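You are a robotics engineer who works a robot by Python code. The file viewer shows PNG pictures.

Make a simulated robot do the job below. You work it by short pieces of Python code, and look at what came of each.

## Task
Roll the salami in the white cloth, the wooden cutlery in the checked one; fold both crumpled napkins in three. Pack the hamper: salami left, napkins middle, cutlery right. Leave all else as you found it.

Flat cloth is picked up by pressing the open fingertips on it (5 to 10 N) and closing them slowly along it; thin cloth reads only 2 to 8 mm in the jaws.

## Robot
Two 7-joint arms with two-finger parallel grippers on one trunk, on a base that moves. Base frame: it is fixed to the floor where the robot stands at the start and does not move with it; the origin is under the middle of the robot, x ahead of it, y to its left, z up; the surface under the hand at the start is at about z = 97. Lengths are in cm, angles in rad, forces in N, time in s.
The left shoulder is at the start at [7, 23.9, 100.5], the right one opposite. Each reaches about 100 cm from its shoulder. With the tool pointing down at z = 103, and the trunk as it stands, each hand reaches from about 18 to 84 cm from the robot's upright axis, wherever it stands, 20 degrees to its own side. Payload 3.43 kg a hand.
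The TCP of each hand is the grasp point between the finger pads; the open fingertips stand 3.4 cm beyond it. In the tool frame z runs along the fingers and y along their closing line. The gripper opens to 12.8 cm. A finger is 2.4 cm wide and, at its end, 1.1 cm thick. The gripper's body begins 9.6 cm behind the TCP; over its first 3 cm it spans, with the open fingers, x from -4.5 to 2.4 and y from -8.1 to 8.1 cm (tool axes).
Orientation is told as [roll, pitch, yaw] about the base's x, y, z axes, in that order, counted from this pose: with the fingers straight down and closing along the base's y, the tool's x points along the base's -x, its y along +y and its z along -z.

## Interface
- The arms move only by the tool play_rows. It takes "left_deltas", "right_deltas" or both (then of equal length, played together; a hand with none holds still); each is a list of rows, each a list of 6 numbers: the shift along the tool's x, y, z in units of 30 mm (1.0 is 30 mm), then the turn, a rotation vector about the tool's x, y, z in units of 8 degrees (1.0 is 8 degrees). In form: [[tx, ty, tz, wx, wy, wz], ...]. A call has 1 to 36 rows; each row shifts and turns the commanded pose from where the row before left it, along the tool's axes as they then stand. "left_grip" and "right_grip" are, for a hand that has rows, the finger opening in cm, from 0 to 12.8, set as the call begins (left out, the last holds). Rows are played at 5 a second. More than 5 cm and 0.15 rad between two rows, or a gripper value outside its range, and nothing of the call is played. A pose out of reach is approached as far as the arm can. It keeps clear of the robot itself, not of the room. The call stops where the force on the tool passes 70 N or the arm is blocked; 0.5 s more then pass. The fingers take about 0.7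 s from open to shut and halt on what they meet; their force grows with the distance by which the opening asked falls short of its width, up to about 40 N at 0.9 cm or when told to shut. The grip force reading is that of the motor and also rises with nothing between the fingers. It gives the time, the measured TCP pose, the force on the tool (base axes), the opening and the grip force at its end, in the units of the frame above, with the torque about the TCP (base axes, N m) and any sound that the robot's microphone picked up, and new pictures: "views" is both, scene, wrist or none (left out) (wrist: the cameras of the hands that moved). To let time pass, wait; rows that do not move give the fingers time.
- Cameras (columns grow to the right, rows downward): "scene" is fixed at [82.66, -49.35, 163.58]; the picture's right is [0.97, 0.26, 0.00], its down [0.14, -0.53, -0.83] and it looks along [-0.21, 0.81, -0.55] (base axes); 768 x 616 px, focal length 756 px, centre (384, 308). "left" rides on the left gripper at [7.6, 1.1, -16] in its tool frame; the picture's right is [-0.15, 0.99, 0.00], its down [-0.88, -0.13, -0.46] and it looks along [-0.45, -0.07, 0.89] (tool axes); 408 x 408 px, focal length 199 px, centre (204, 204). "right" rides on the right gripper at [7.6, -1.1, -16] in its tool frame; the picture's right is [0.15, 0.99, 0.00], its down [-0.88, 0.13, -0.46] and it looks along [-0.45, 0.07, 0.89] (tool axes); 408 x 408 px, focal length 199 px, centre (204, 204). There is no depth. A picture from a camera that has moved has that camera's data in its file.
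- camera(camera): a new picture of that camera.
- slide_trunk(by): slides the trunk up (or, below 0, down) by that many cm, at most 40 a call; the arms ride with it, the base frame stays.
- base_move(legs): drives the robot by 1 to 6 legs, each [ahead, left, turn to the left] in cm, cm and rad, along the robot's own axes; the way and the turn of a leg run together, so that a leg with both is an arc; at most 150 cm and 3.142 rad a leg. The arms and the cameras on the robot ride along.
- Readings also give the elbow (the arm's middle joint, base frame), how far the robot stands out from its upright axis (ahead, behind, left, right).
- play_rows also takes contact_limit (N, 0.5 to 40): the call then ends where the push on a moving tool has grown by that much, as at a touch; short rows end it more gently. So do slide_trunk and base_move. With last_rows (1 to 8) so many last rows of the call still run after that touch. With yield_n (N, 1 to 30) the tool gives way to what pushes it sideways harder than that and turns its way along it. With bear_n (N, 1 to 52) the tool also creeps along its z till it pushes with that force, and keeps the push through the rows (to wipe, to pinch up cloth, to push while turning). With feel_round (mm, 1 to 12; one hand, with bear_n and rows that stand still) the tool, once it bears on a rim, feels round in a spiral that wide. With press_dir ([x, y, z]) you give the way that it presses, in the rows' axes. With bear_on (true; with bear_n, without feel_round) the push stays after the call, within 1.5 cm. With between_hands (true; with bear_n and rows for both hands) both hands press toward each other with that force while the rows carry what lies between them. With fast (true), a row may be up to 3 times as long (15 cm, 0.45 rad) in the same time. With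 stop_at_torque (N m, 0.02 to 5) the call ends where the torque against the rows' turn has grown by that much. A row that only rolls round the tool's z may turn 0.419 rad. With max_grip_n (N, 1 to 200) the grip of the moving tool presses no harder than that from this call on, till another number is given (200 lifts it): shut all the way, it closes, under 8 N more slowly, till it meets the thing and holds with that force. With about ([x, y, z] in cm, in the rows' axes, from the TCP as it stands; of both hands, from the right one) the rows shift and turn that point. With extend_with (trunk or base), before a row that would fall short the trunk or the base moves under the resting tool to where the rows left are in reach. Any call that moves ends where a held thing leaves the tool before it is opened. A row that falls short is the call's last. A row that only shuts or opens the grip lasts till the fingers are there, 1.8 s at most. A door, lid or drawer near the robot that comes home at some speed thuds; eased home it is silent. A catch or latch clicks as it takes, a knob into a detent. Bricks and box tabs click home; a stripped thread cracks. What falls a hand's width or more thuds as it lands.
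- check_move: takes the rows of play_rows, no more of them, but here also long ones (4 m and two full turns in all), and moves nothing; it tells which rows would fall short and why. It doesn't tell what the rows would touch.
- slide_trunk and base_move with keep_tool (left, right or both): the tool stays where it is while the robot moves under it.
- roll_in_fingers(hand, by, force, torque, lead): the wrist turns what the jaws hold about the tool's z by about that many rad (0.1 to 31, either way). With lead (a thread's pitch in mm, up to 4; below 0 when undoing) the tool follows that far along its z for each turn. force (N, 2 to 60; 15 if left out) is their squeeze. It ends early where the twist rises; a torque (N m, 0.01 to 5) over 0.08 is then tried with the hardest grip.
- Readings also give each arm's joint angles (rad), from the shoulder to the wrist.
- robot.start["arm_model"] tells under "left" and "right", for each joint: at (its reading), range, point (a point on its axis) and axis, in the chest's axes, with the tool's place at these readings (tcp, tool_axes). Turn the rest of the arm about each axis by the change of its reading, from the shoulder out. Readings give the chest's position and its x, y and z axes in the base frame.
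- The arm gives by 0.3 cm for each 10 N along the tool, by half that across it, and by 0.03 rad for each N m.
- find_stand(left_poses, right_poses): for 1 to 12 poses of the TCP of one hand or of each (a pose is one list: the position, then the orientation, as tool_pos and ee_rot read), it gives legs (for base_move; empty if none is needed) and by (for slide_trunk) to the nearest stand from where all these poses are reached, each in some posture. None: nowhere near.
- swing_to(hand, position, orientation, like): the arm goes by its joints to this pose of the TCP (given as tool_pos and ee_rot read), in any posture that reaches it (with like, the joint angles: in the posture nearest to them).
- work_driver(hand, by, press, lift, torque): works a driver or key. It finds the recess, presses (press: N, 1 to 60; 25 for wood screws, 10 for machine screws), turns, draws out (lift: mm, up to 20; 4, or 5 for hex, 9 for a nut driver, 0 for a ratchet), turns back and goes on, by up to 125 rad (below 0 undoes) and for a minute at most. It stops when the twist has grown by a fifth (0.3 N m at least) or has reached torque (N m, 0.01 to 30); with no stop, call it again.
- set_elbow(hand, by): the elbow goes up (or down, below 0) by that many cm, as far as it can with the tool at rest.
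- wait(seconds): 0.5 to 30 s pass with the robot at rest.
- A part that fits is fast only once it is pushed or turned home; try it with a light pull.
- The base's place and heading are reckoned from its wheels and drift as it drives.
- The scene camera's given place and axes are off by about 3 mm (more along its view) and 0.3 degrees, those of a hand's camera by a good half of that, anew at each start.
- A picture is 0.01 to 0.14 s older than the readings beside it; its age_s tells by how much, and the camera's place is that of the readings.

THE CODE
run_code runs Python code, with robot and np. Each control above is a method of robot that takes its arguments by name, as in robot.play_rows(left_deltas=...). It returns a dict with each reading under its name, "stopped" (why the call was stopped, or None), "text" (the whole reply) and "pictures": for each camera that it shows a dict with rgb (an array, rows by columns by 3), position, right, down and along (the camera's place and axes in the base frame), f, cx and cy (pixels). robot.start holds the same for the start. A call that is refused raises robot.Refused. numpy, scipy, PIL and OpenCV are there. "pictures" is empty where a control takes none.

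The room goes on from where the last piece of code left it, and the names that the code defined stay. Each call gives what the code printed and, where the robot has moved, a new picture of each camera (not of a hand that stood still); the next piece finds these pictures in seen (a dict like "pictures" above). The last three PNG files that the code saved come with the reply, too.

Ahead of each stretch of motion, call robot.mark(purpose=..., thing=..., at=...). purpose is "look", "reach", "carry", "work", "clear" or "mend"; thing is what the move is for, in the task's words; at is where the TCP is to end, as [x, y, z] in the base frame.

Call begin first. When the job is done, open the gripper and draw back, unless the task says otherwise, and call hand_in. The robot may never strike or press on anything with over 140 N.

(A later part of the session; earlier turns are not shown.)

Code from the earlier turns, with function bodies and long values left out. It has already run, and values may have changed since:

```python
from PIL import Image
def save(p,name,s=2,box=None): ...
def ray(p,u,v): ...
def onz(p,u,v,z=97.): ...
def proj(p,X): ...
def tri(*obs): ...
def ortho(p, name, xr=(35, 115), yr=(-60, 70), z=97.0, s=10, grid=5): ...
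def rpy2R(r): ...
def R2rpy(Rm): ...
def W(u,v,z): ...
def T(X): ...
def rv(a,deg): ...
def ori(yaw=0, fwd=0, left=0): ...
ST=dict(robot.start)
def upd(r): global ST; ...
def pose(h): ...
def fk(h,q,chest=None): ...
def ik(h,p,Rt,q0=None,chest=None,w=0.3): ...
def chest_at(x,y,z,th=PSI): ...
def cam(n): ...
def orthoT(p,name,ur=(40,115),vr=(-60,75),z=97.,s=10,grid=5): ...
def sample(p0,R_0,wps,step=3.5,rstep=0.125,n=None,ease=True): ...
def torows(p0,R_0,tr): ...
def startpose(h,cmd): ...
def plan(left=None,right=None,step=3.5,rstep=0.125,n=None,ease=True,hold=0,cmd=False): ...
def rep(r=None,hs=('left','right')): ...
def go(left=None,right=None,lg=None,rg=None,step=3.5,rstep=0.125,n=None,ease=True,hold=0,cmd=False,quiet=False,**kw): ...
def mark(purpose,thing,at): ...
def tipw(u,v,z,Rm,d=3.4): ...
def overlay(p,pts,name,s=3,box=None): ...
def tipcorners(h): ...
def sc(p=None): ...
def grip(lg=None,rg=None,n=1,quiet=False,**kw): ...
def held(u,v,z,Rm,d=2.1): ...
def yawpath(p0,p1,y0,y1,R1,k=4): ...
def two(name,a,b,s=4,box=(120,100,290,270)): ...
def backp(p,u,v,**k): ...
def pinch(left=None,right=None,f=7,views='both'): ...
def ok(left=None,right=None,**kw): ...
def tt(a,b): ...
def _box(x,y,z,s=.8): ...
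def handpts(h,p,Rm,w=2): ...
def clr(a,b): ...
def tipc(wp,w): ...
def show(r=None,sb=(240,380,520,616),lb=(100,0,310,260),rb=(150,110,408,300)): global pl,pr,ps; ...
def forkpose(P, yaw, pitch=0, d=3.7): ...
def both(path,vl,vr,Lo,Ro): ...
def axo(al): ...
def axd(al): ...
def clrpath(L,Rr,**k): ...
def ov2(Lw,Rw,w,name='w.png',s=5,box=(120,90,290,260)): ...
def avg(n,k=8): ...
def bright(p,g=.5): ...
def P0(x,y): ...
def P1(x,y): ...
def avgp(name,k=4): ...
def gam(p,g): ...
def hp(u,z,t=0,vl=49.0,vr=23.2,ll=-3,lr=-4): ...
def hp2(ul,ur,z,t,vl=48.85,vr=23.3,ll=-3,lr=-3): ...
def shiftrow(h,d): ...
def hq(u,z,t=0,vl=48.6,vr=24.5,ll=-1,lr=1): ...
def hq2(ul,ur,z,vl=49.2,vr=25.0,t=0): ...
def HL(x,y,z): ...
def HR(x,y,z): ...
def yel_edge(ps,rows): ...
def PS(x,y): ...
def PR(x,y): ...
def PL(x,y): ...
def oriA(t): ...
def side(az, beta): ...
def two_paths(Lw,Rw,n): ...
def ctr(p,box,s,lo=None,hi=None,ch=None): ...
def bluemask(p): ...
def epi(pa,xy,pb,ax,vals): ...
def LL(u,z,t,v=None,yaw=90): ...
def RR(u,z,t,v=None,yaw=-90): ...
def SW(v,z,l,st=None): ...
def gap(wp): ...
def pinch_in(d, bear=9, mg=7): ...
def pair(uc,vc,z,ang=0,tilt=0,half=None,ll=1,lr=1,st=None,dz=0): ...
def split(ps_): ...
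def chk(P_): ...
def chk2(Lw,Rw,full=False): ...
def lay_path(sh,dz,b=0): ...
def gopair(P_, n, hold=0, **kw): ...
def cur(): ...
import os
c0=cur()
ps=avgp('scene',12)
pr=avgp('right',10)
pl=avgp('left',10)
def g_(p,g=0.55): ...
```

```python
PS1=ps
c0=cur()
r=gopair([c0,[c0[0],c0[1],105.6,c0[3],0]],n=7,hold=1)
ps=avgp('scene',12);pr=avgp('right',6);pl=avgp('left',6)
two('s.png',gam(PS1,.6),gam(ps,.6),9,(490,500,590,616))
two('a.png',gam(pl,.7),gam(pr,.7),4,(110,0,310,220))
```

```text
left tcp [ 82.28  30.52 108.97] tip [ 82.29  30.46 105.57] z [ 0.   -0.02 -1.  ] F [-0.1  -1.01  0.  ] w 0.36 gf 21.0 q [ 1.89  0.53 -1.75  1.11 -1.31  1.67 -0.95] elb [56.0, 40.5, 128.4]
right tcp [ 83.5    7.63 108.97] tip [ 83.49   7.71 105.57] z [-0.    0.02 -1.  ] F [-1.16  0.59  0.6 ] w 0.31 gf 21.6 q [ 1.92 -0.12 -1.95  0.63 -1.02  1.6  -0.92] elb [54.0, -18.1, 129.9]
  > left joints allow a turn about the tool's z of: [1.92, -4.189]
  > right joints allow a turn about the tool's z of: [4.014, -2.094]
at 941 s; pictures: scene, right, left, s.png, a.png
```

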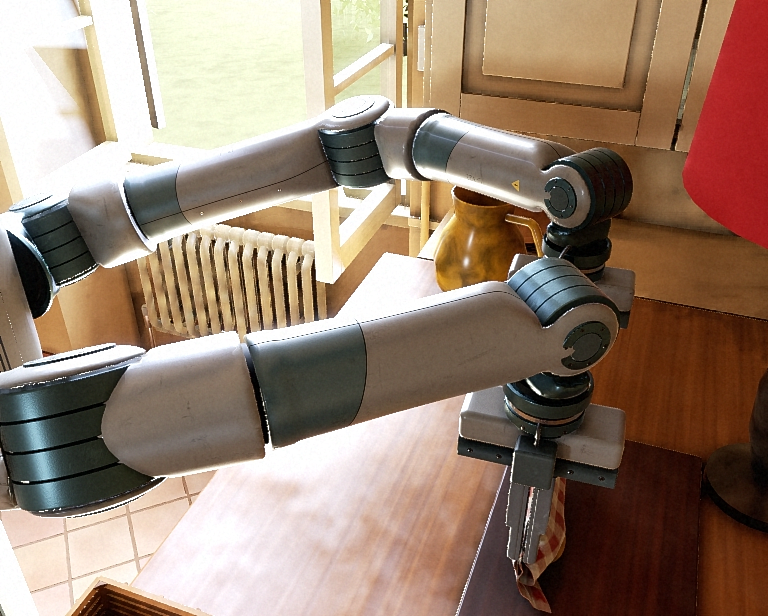

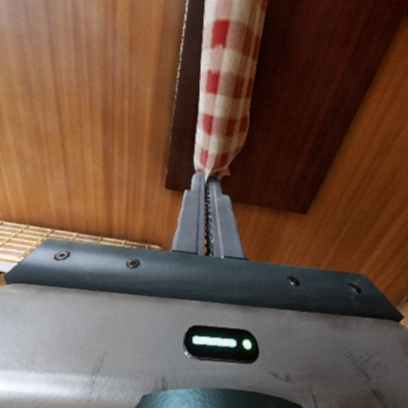

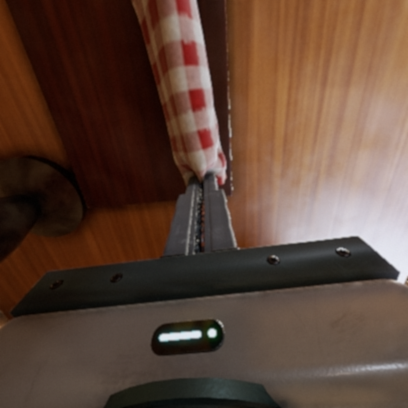

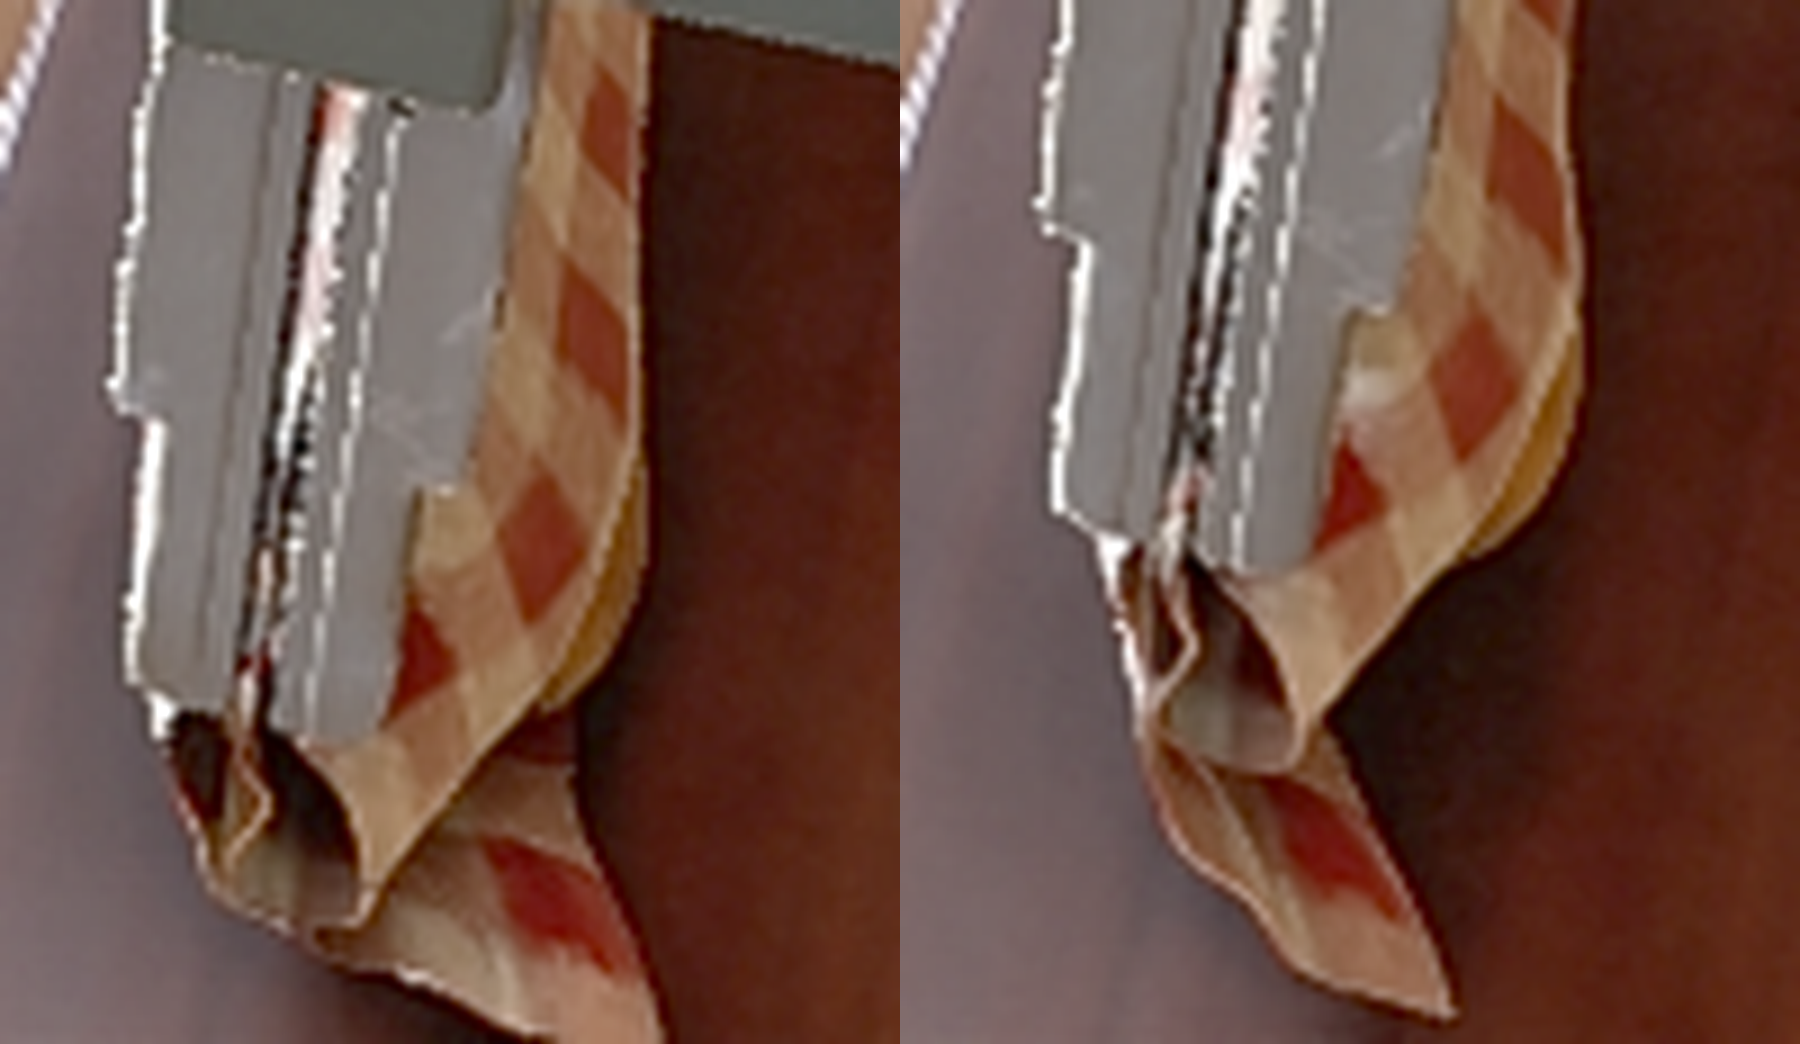

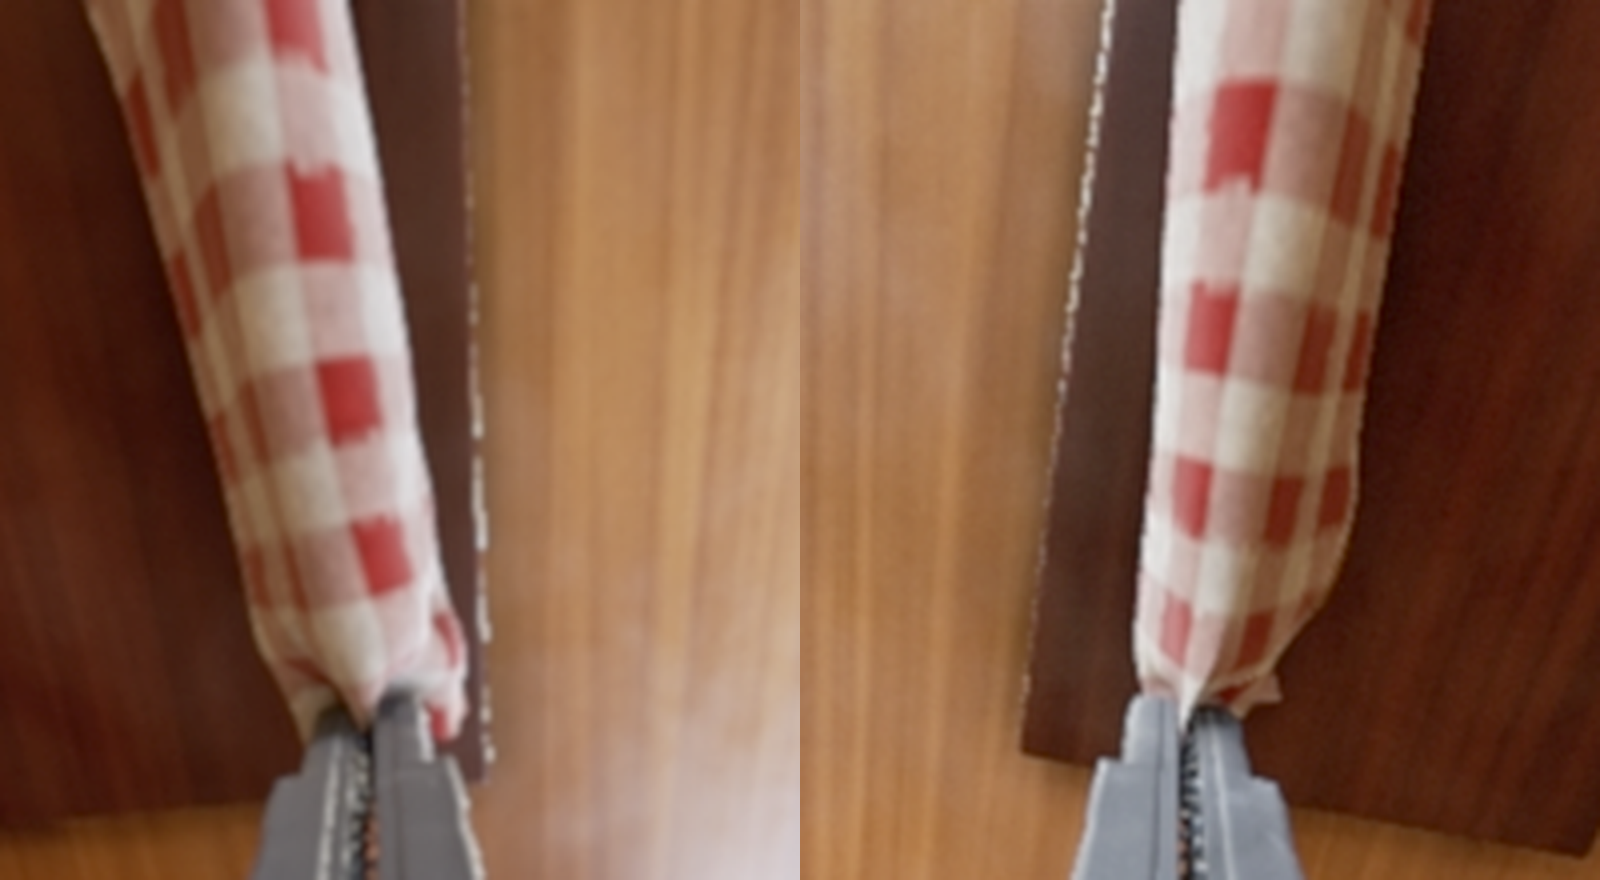

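```python
def projT(p,X):
    d=W(*X)-np.array(p['position']);z=d@np.array(p['along']);return np.array([p['cx']+p['f']*(d@np.array(p['right']))/z,p['cy']+p['f']*(d@np.array(p['down']))/z])
print(T(np.array(ps['position'])))
for X in[(72,5,112),(70,26,112),(72,5,107)]: print(X,projT(ps,X))
c0=cur()
PA=[c0,[81.5,18.8,109.5,3,0],[77,17.5,114,5,0],[71,15,116,10,0]]
PB=[PA[-1],[66,2,116.5,45,-2],[63.4,-14,116.3,78,-5],[63.2,-24.6,116,90,-6]]
print(chk([pair(*x) for x in PA[1:]]),chk([pair(*x) for x in PA[1:]+PB[1:]]))
print(T(np.array(ST['chest position'])))
```

```text
[ 87.17 -40.85 163.58]
(72, 5, 112) [405.37 489.51]
(70, 26, 112) [449.83 354.67]
(72, 5, 107) [404.55 526.67]
ok ok
[  8.9    2.75 116.78]
at 941 s; pictures: scene
```

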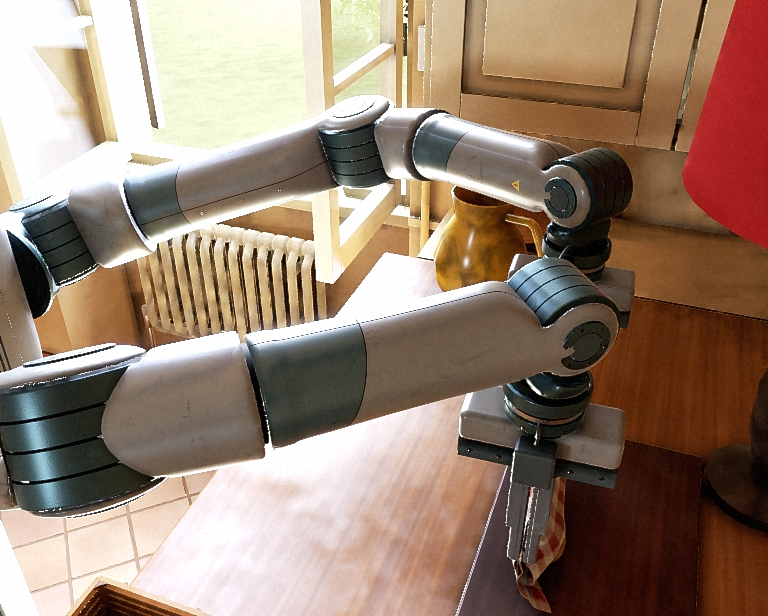

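```python
PA=[cur(),[81.5,18.8,109.5,2.5,0],[77,17.5,113.5,1,0],[70,15,115.5,0,0]]
r=gopair(PA,n=14,hold=1)
ps=avgp('scene',12)
c=projT(ps,(70,10,111));print(c)
save(gam(ps,.65),'s.png',6,(int(c[0])-70,int(c[1])-110,int(c[0])+80,int(c[1])+100))
```

```text
left tcp [ 70.05  26.59 118.91] tip [ 70.03  26.51 115.51] z [-0.   -0.02 -1.  ] F [ 0.51 -0.05 -0.6 ] w 0.36 gf 21.3 q [ 2.08  0.65 -1.67  1.52 -1.16  1.78 -0.68] elb [51.4, 45.3, 134.0]
right tcp [ 69.92   3.63 118.96] tip [ 69.9    3.68 115.56] z [-0.    0.02 -1.  ] F [-0.45  1.46 -0.1 ] w 0.31 gf 20.8 q [ 2.2   0.17 -1.88  1.32 -0.92  1.55 -0.51] elb [47.9, -29.9, 141.2]
  > left joints allow a turn about the tool's z of: [2.269, -4.014]
  > right joints allow a turn about the tool's z of: [3.84, -2.618]
[402.76 455.27]
at 945 s; pictures: scene, right, left, s.png
```

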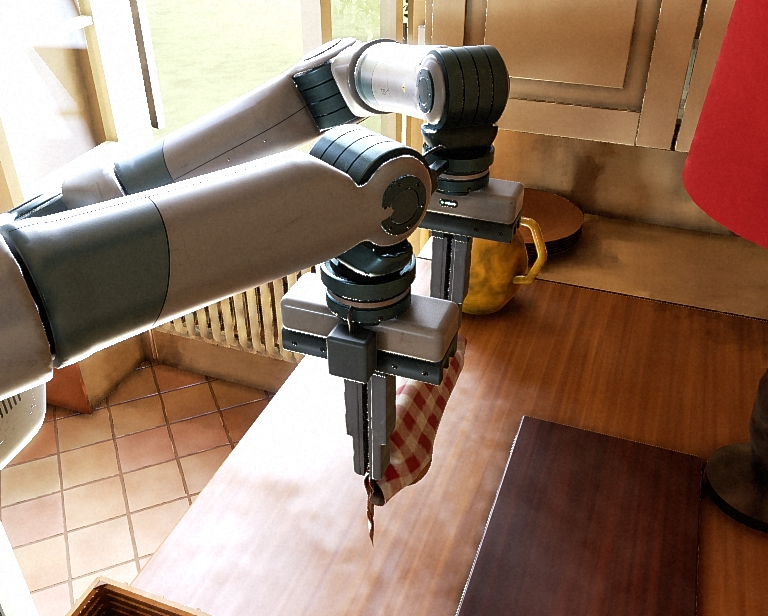

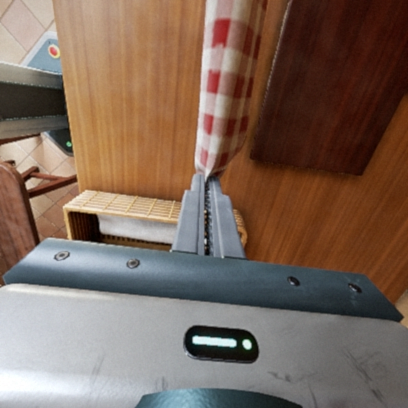

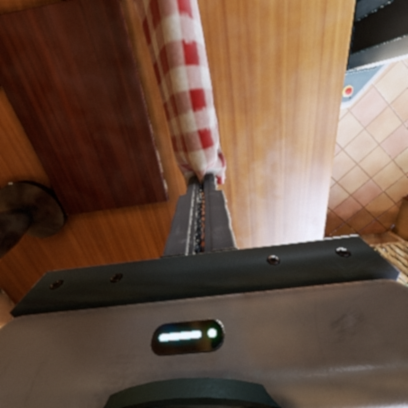

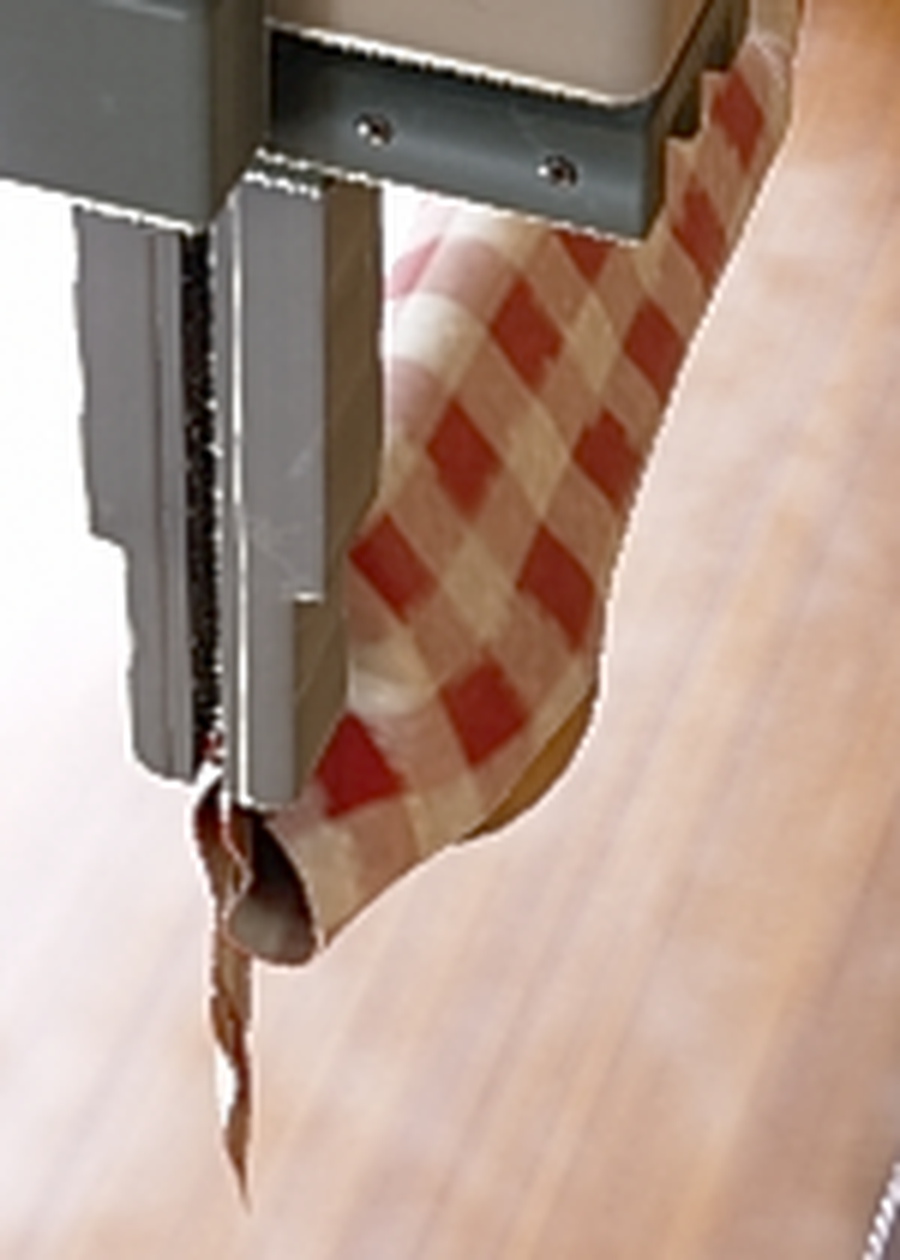

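```python
x0,y0=int(c[0])-70,int(c[1])-110
for nm,(x,y),v in[('tailcorner',(247,1205),2.4),('loopbottom',(290,965),2.4),('loopfar',(320,930),2.4),('tipR',(220,790),2.5),('spoon',(560,790),7.5),('spoon',(560,790),8.5),('spoonlow',(470,842),5.5)]:
    print(nm,backp(ps,x0+x/6,y0+y/6,v_=v))
pr=avgp('right',6);pl=avgp('left',6)
orthoT(pl,'o.png',ur=(62,78),vr=(14,30),z=113.5,s=45,grid=1)
orthoT(pr,'o2.png',ur=(62,78),vr=(0,16),z=113.5,s=45,grid=1)
Image.fromarray(np.hstack([np.array(Image.open(n)) for n in('o.png','o2.png')])).save('a.png')
for n in('o.png','o2.png'): os.remove(n)
```

```text
tailcorner [ 69.82   2.4  106.31]
loopbottom [ 70.55   2.4  111.99]
loopfar [ 71.03   2.4  112.92]
tipR [ 69.44   2.5  115.12]
spoon [ 73.1    7.5  111.62]
spoon [ 72.81   8.5  110.54]
spoonlow [ 72.3    5.5  112.15]
at 945 s; pictures: a.png
```

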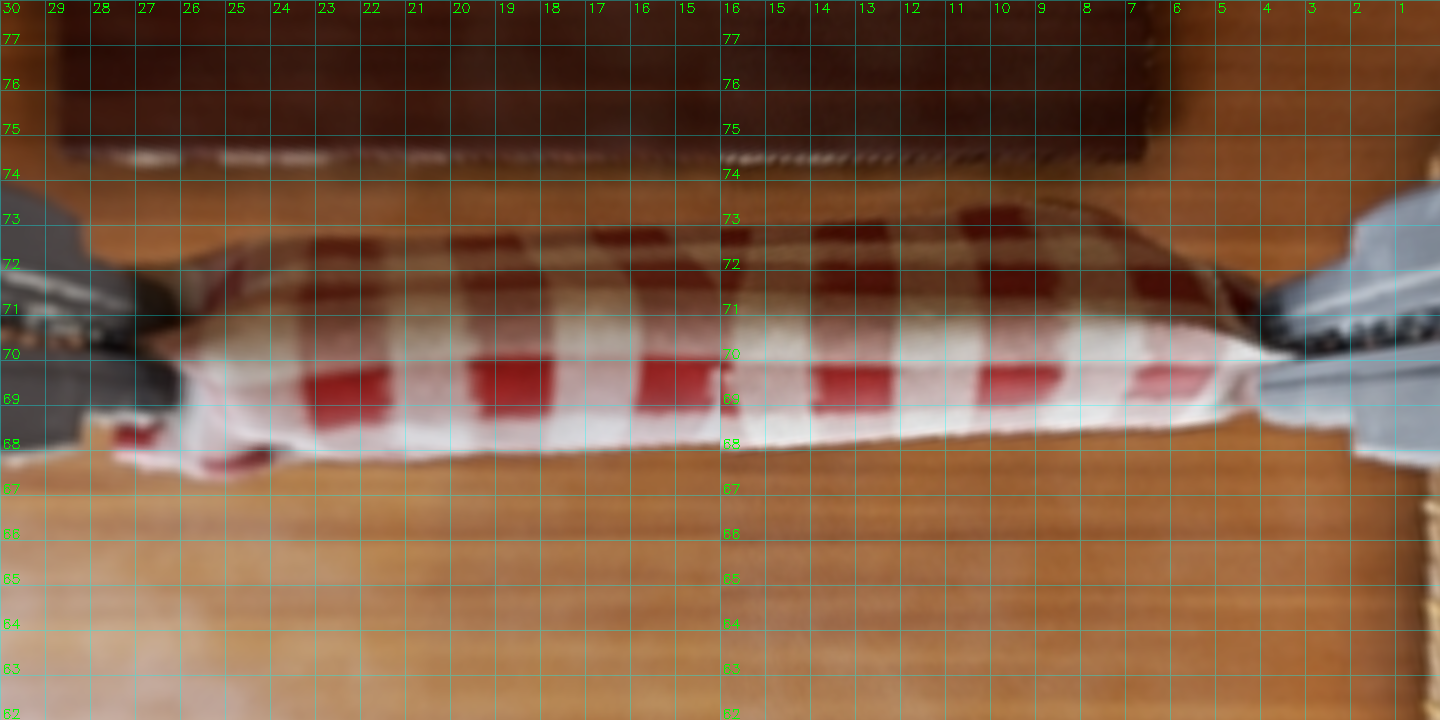

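```python
PB=[cur(),[66.5,4,116,38,-2],[63.6,-12,115.8,76,-5],[63.2,-23.8,115.5,90,-6]]
r=gopair(PB,n=26)
if r and not r['stopped']:
    r=upd(robot.base_move(legs=[[0,-14.7,0]]));rep(r)
pr=avgp('right',6);pl=avgp('left',6)
two('a.png',pl,pr,2,(0,0,408,408))
print(cur(),T(np.array(ST['chest position'])))
```

```text
left tcp [ 51.54 -23.42 118.69] tip [ 51.6  -23.77 115.31] z [ 0.02 -0.1  -0.99] F [ 1.31 -0.07 -0.3 ] w 0.35 gf 21.1 q [ 2.37 -0.27 -1.77  1.33 -0.72  1.31  1.44] elb [44.9, 7.8, 145.2]
right tcp [ 74.74 -23.46 118.91] tip [ 74.69 -23.81 115.53] z [-0.01 -0.1  -0.99] F [-0.92  0.11  0.4 ] w 0.3 gf 20.2 q [ 2.1   0.57 -1.78  1.33 -1.23  1.84 -2.39] elb [44.3, -46.0, 135.3]
  > left joints allow a turn about the tool's z of: [4.712, 0.0]
  > right joints allow a turn about the tool's z of: [5.585, -0.524]
left tcp [ 51.56 -38.23 118.61] tip [ 51.62 -38.56 115.23] z [ 0.02 -0.1  -1.  ] F [ 0.7   0.07 -0.8 ] w 0.35 gf 20.5 q [ 2.23 -0.26 -1.61  1.33 -0.92  1.43  1.55] elb [46.9, -6.5, 141.7]
right tcp [ 74.78 -38.3  118.84] tip [ 74.73 -38.64 115.46] z [-0.01 -0.1  -0.99] F [-1.1  -0.01  0.1 ] w 0.3 gf 20.7 q [ 2.1   0.57 -1.78  1.33 -1.23  1.83 -2.39] elb [42.9, -60.6, 135.3]
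[np.float64(63.174502747232815), np.float64(-38.59903535999751), np.float64(115.34190132850057), np.float64(89.80295643386029), np.float64(-5.64435244355403)] [  8.86 -12.34 116.81]
at 955 s; pictures: scene, right, left, a.png
```

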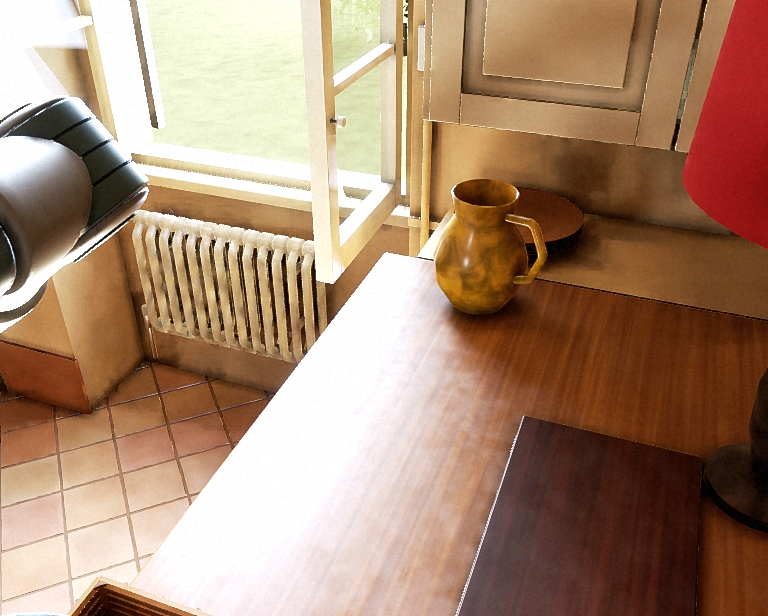

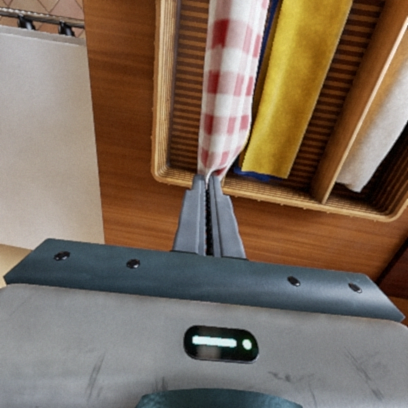

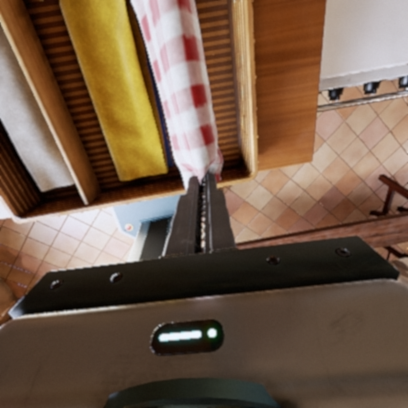

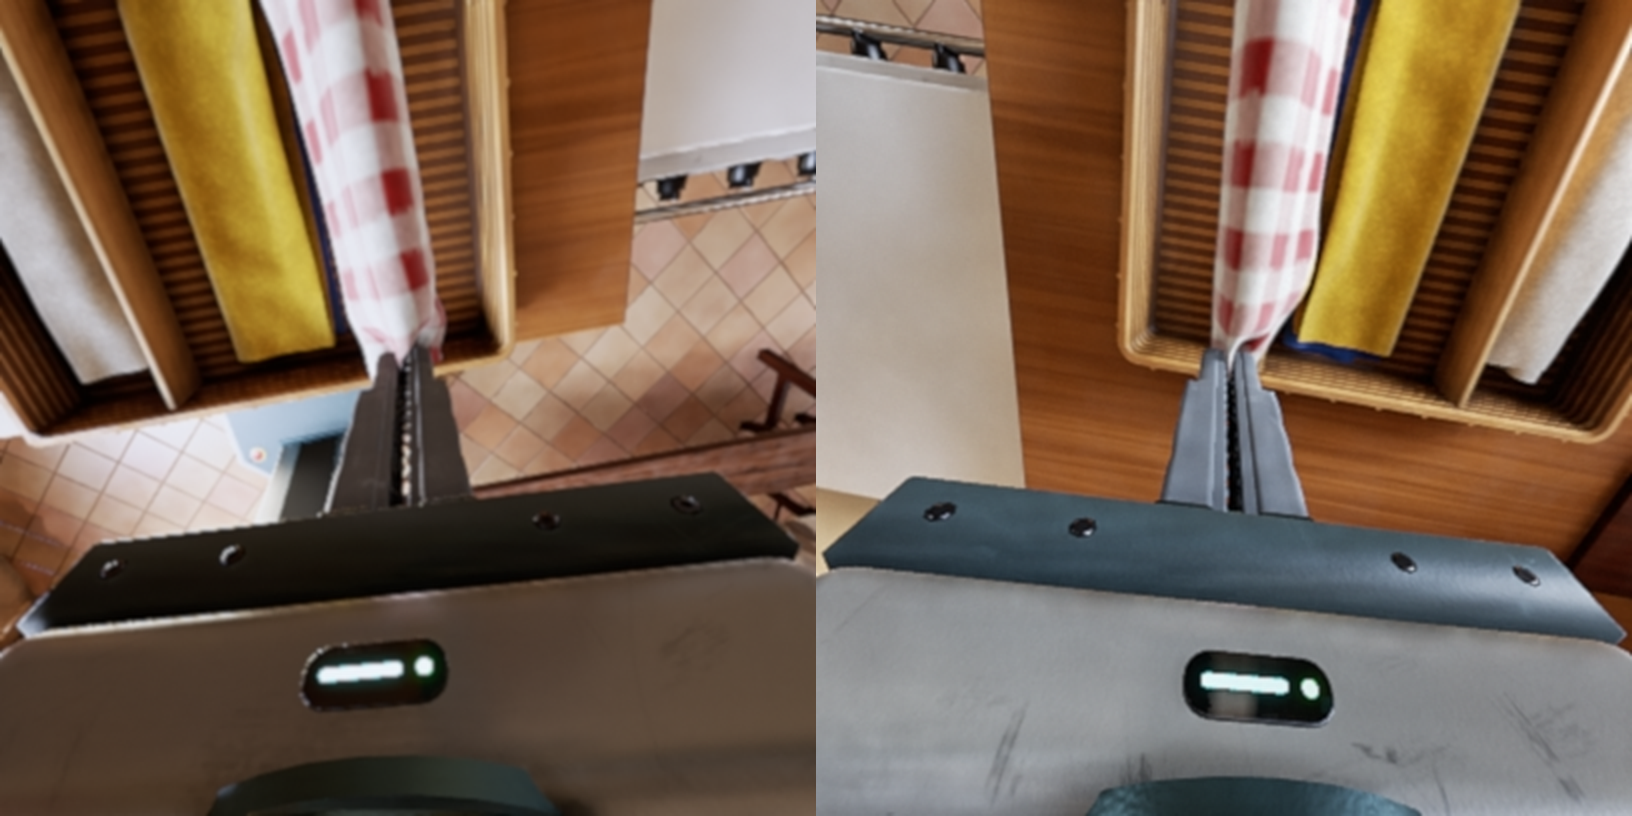

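```python
def both(name,z,ur1=(44,64),ur2=(64,84),vr=(-52,-14),s=32):
    orthoT(gam(pr,.8),'o2.png',ur=ur2,vr=vr,z=z,s=s,grid=2);orthoT(gam(pl,.8),'o.png',ur=ur1,vr=vr,z=z,s=s,grid=2)
    Image.fromarray(np.vstack([np.array(Image.open(n)) for n in('o2.png','o.png')])).save(name)
    for n in('o.png','o2.png'): os.remove(n)
both('a.png',104.3);both('b.png',97.9)
```

```text
at 955 s; pictures: a.png, b.png
```

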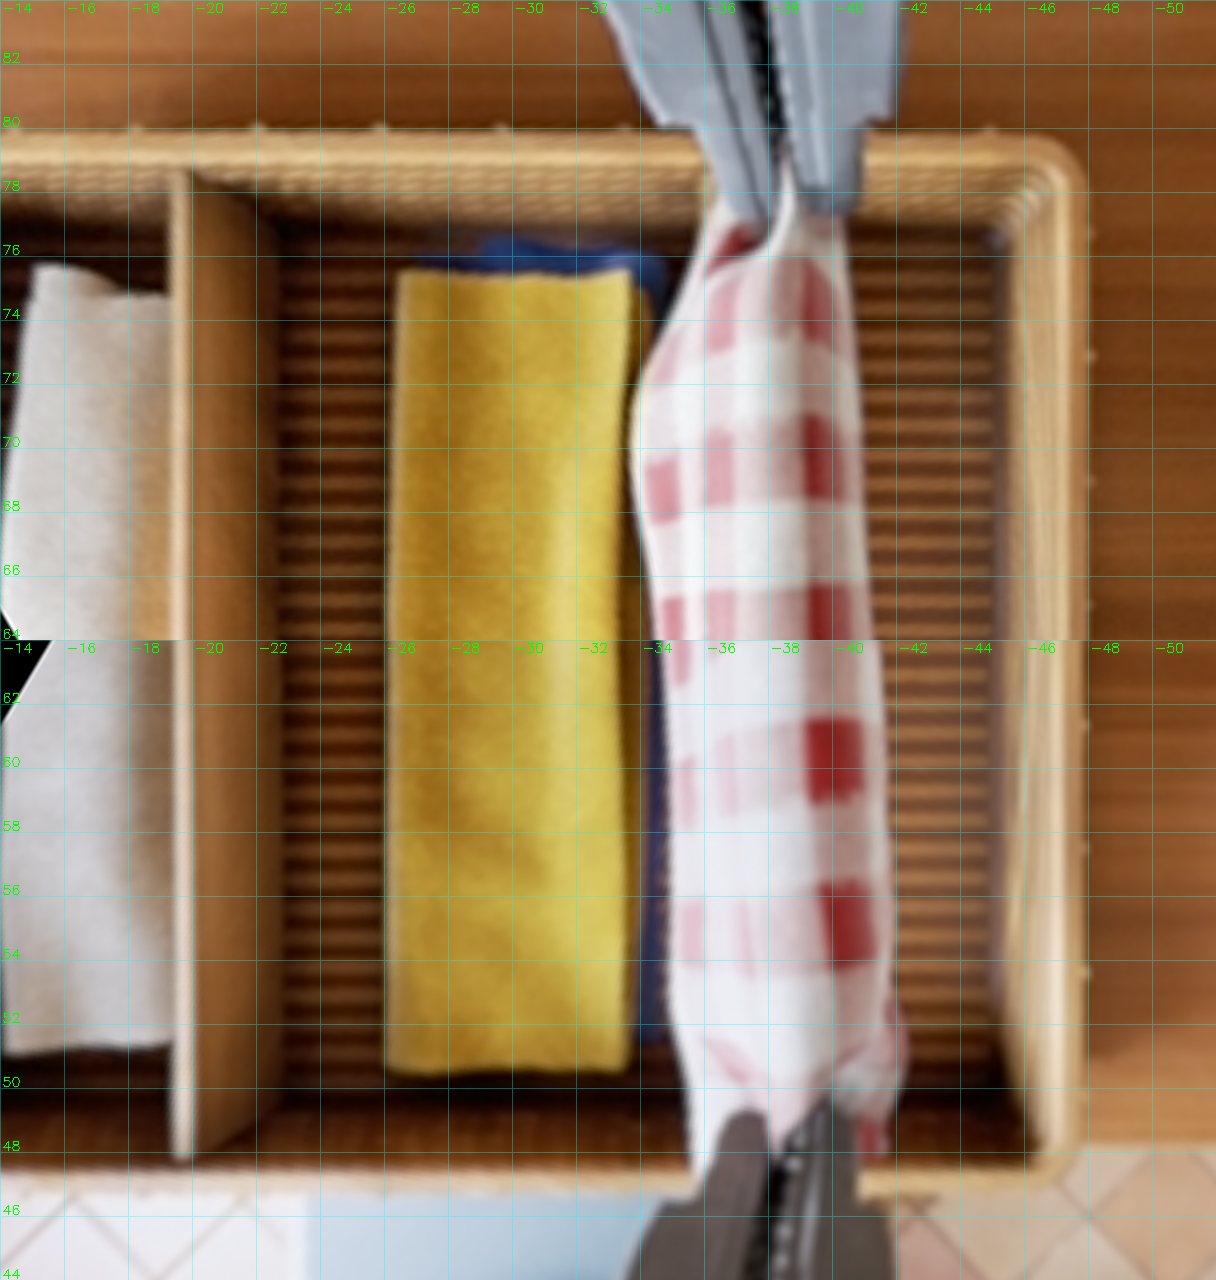

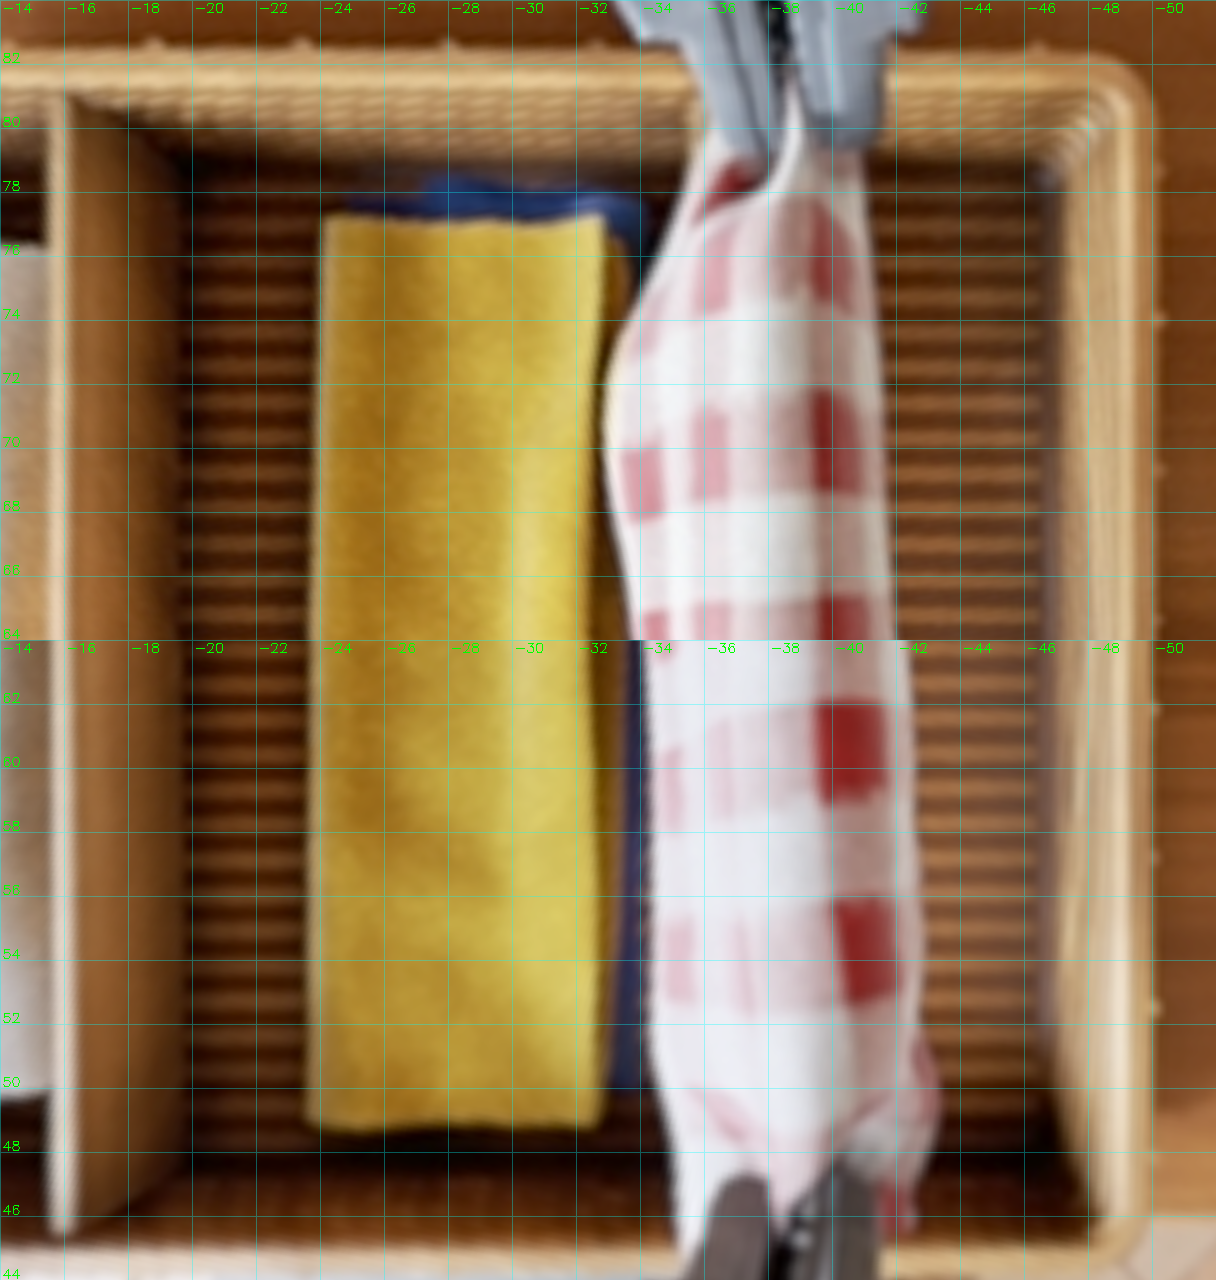

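```python
mark('carry','cutlery roll',pair(63.2,-41.8,100.3,88.5,-6)[0][0])
PC=[cur(),[63.2,-39.4,111.5,88.6,-6],[63.2,-39.7,108.2,88.3,-6],[63.2,-40.1,107.0,88.3,-6],[63.2,-42.2,105.4,88.3,-6],[63.2,-44.1,103.7,88.3,-6],[63.2,-44.5,102.4,88.3,-6]]
print(chk([pair(*x) for x in PC[1:]]+[pair(63.2,-41.8,100.1,88.5,-6)]))
r=gopair(PC,n=22,hold=1,contact_limit=7)
pr=avgp('right',6);pl=avgp('left',6)
two('a.png',gam(pl,.8),gam(pr,.8),3,(90,0,330,270))
```

```text
ok
left tcp [ 51.72 -43.72 105.79] tip [ 51.78 -44.08 102.41] z [ 0.02 -0.11 -0.99] F [-0.18 -0.22  0.1 ] w 0.35 gf 20.8 q [ 1.96 -0.39 -1.61  1.3  -1.21  1.38  1.64] elb [49.9, -12.2, 131.0]
right tcp [ 74.59 -44.37 105.82] tip [ 74.53 -44.72 102.44] z [-0.02 -0.1  -0.99] F [-0.25  0.48  0.  ] w 0.3 gf 20.6 q [ 1.95  0.74 -1.84  1.51 -1.36  1.66 -2.38] elb [41.1, -66.5, 128.6]
  > left joints allow a turn about the tool's z of: [4.538, -0.524]
  > right joints allow a turn about the tool's z of: [5.585, -0.524]
at 963 s; pictures: scene, right, left, a.png
```

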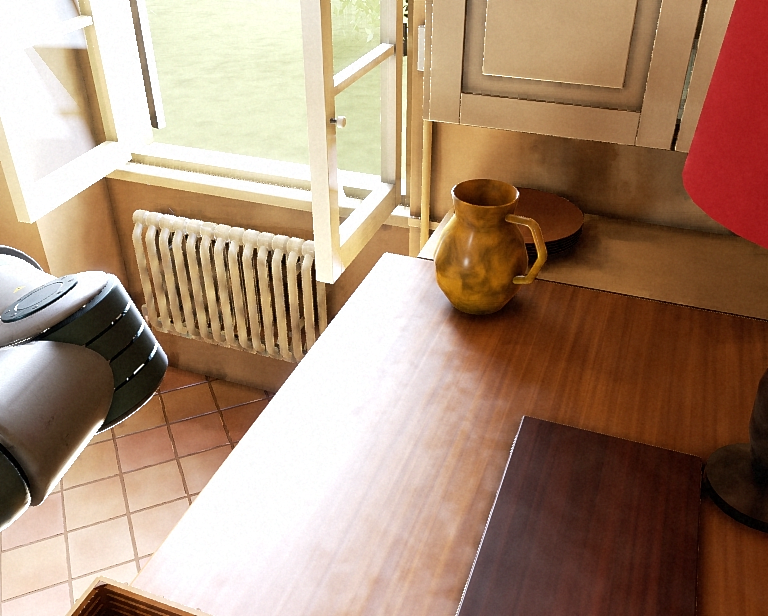

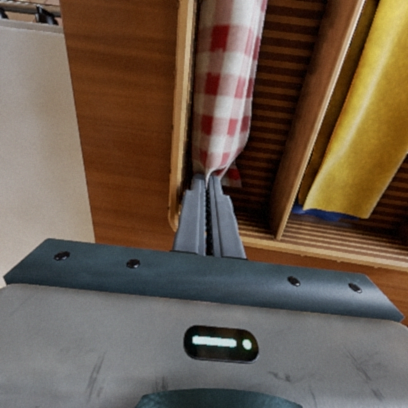

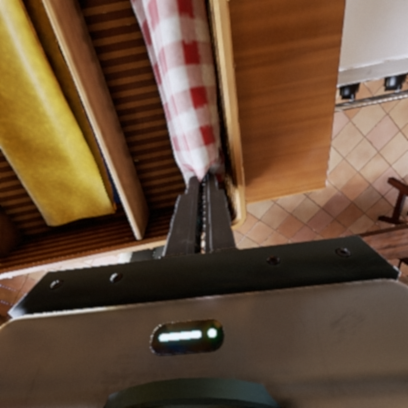

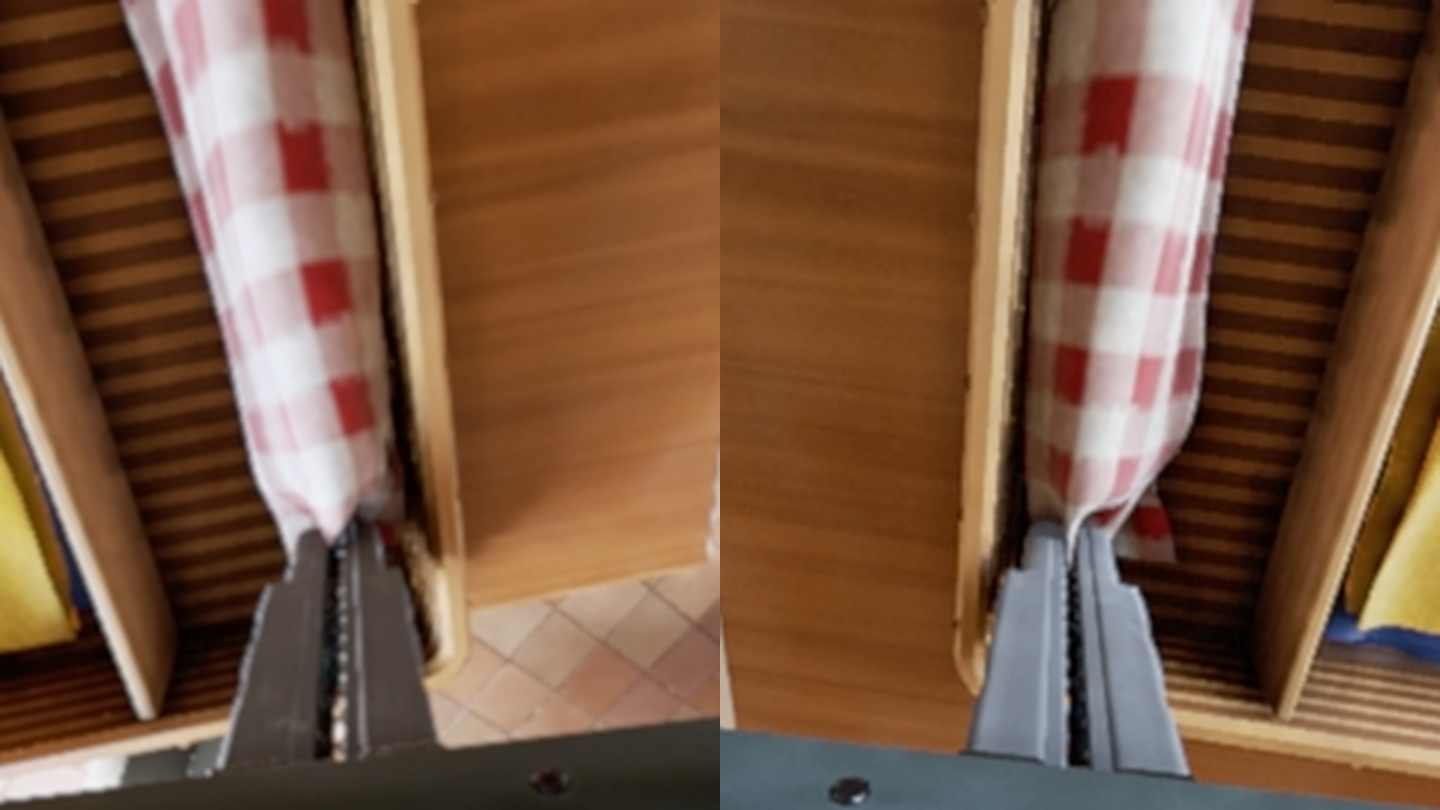

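```python
PD=[cur(),[63.2,-44.1,101.5,88.4,-6],[63.2,-43.1,100.5,88.6,-5],[63.2,-41.9,99.9,88.8,-4]]
r=gopair(PD,n=9,hold=1,contact_limit=5)
pr=avgp('right',6);pl=avgp('left',6)
two('a.png',gam(pl,.8),gam(pr,.8),3,(90,0,330,270))
both('b.png',99.3,vr=(-52,-30),s=32)
```

```text
left tcp [ 51.85 -41.42 103.33] tip [ 51.9  -41.66  99.94] z [ 0.01 -0.07 -1.  ] F [-0.63 -0.77  0.9 ] w 0.35 gf 20.7 q [ 1.93 -0.36 -1.65  1.37 -1.22  1.37  1.66] elb [51.0, -11.0, 130.3]
right tcp [ 74.66 -41.94 103.26] tip [ 74.6  -42.19  99.87] z [-0.02 -0.07 -1.  ] F [-0.48 -0.25  1.6 ] w 0.3 gf 19.8 q [ 1.9   0.72 -1.83  1.53 -1.36  1.61 -2.34] elb [42.11, -65.9, 127.3]
  > left joints allow a turn about the tool's z of: [4.712, -1.222]
  > right joints allow a turn about the tool's z of: [5.411, -0.524]
at 967 s; pictures: scene, right, left, a.png, b.png
```

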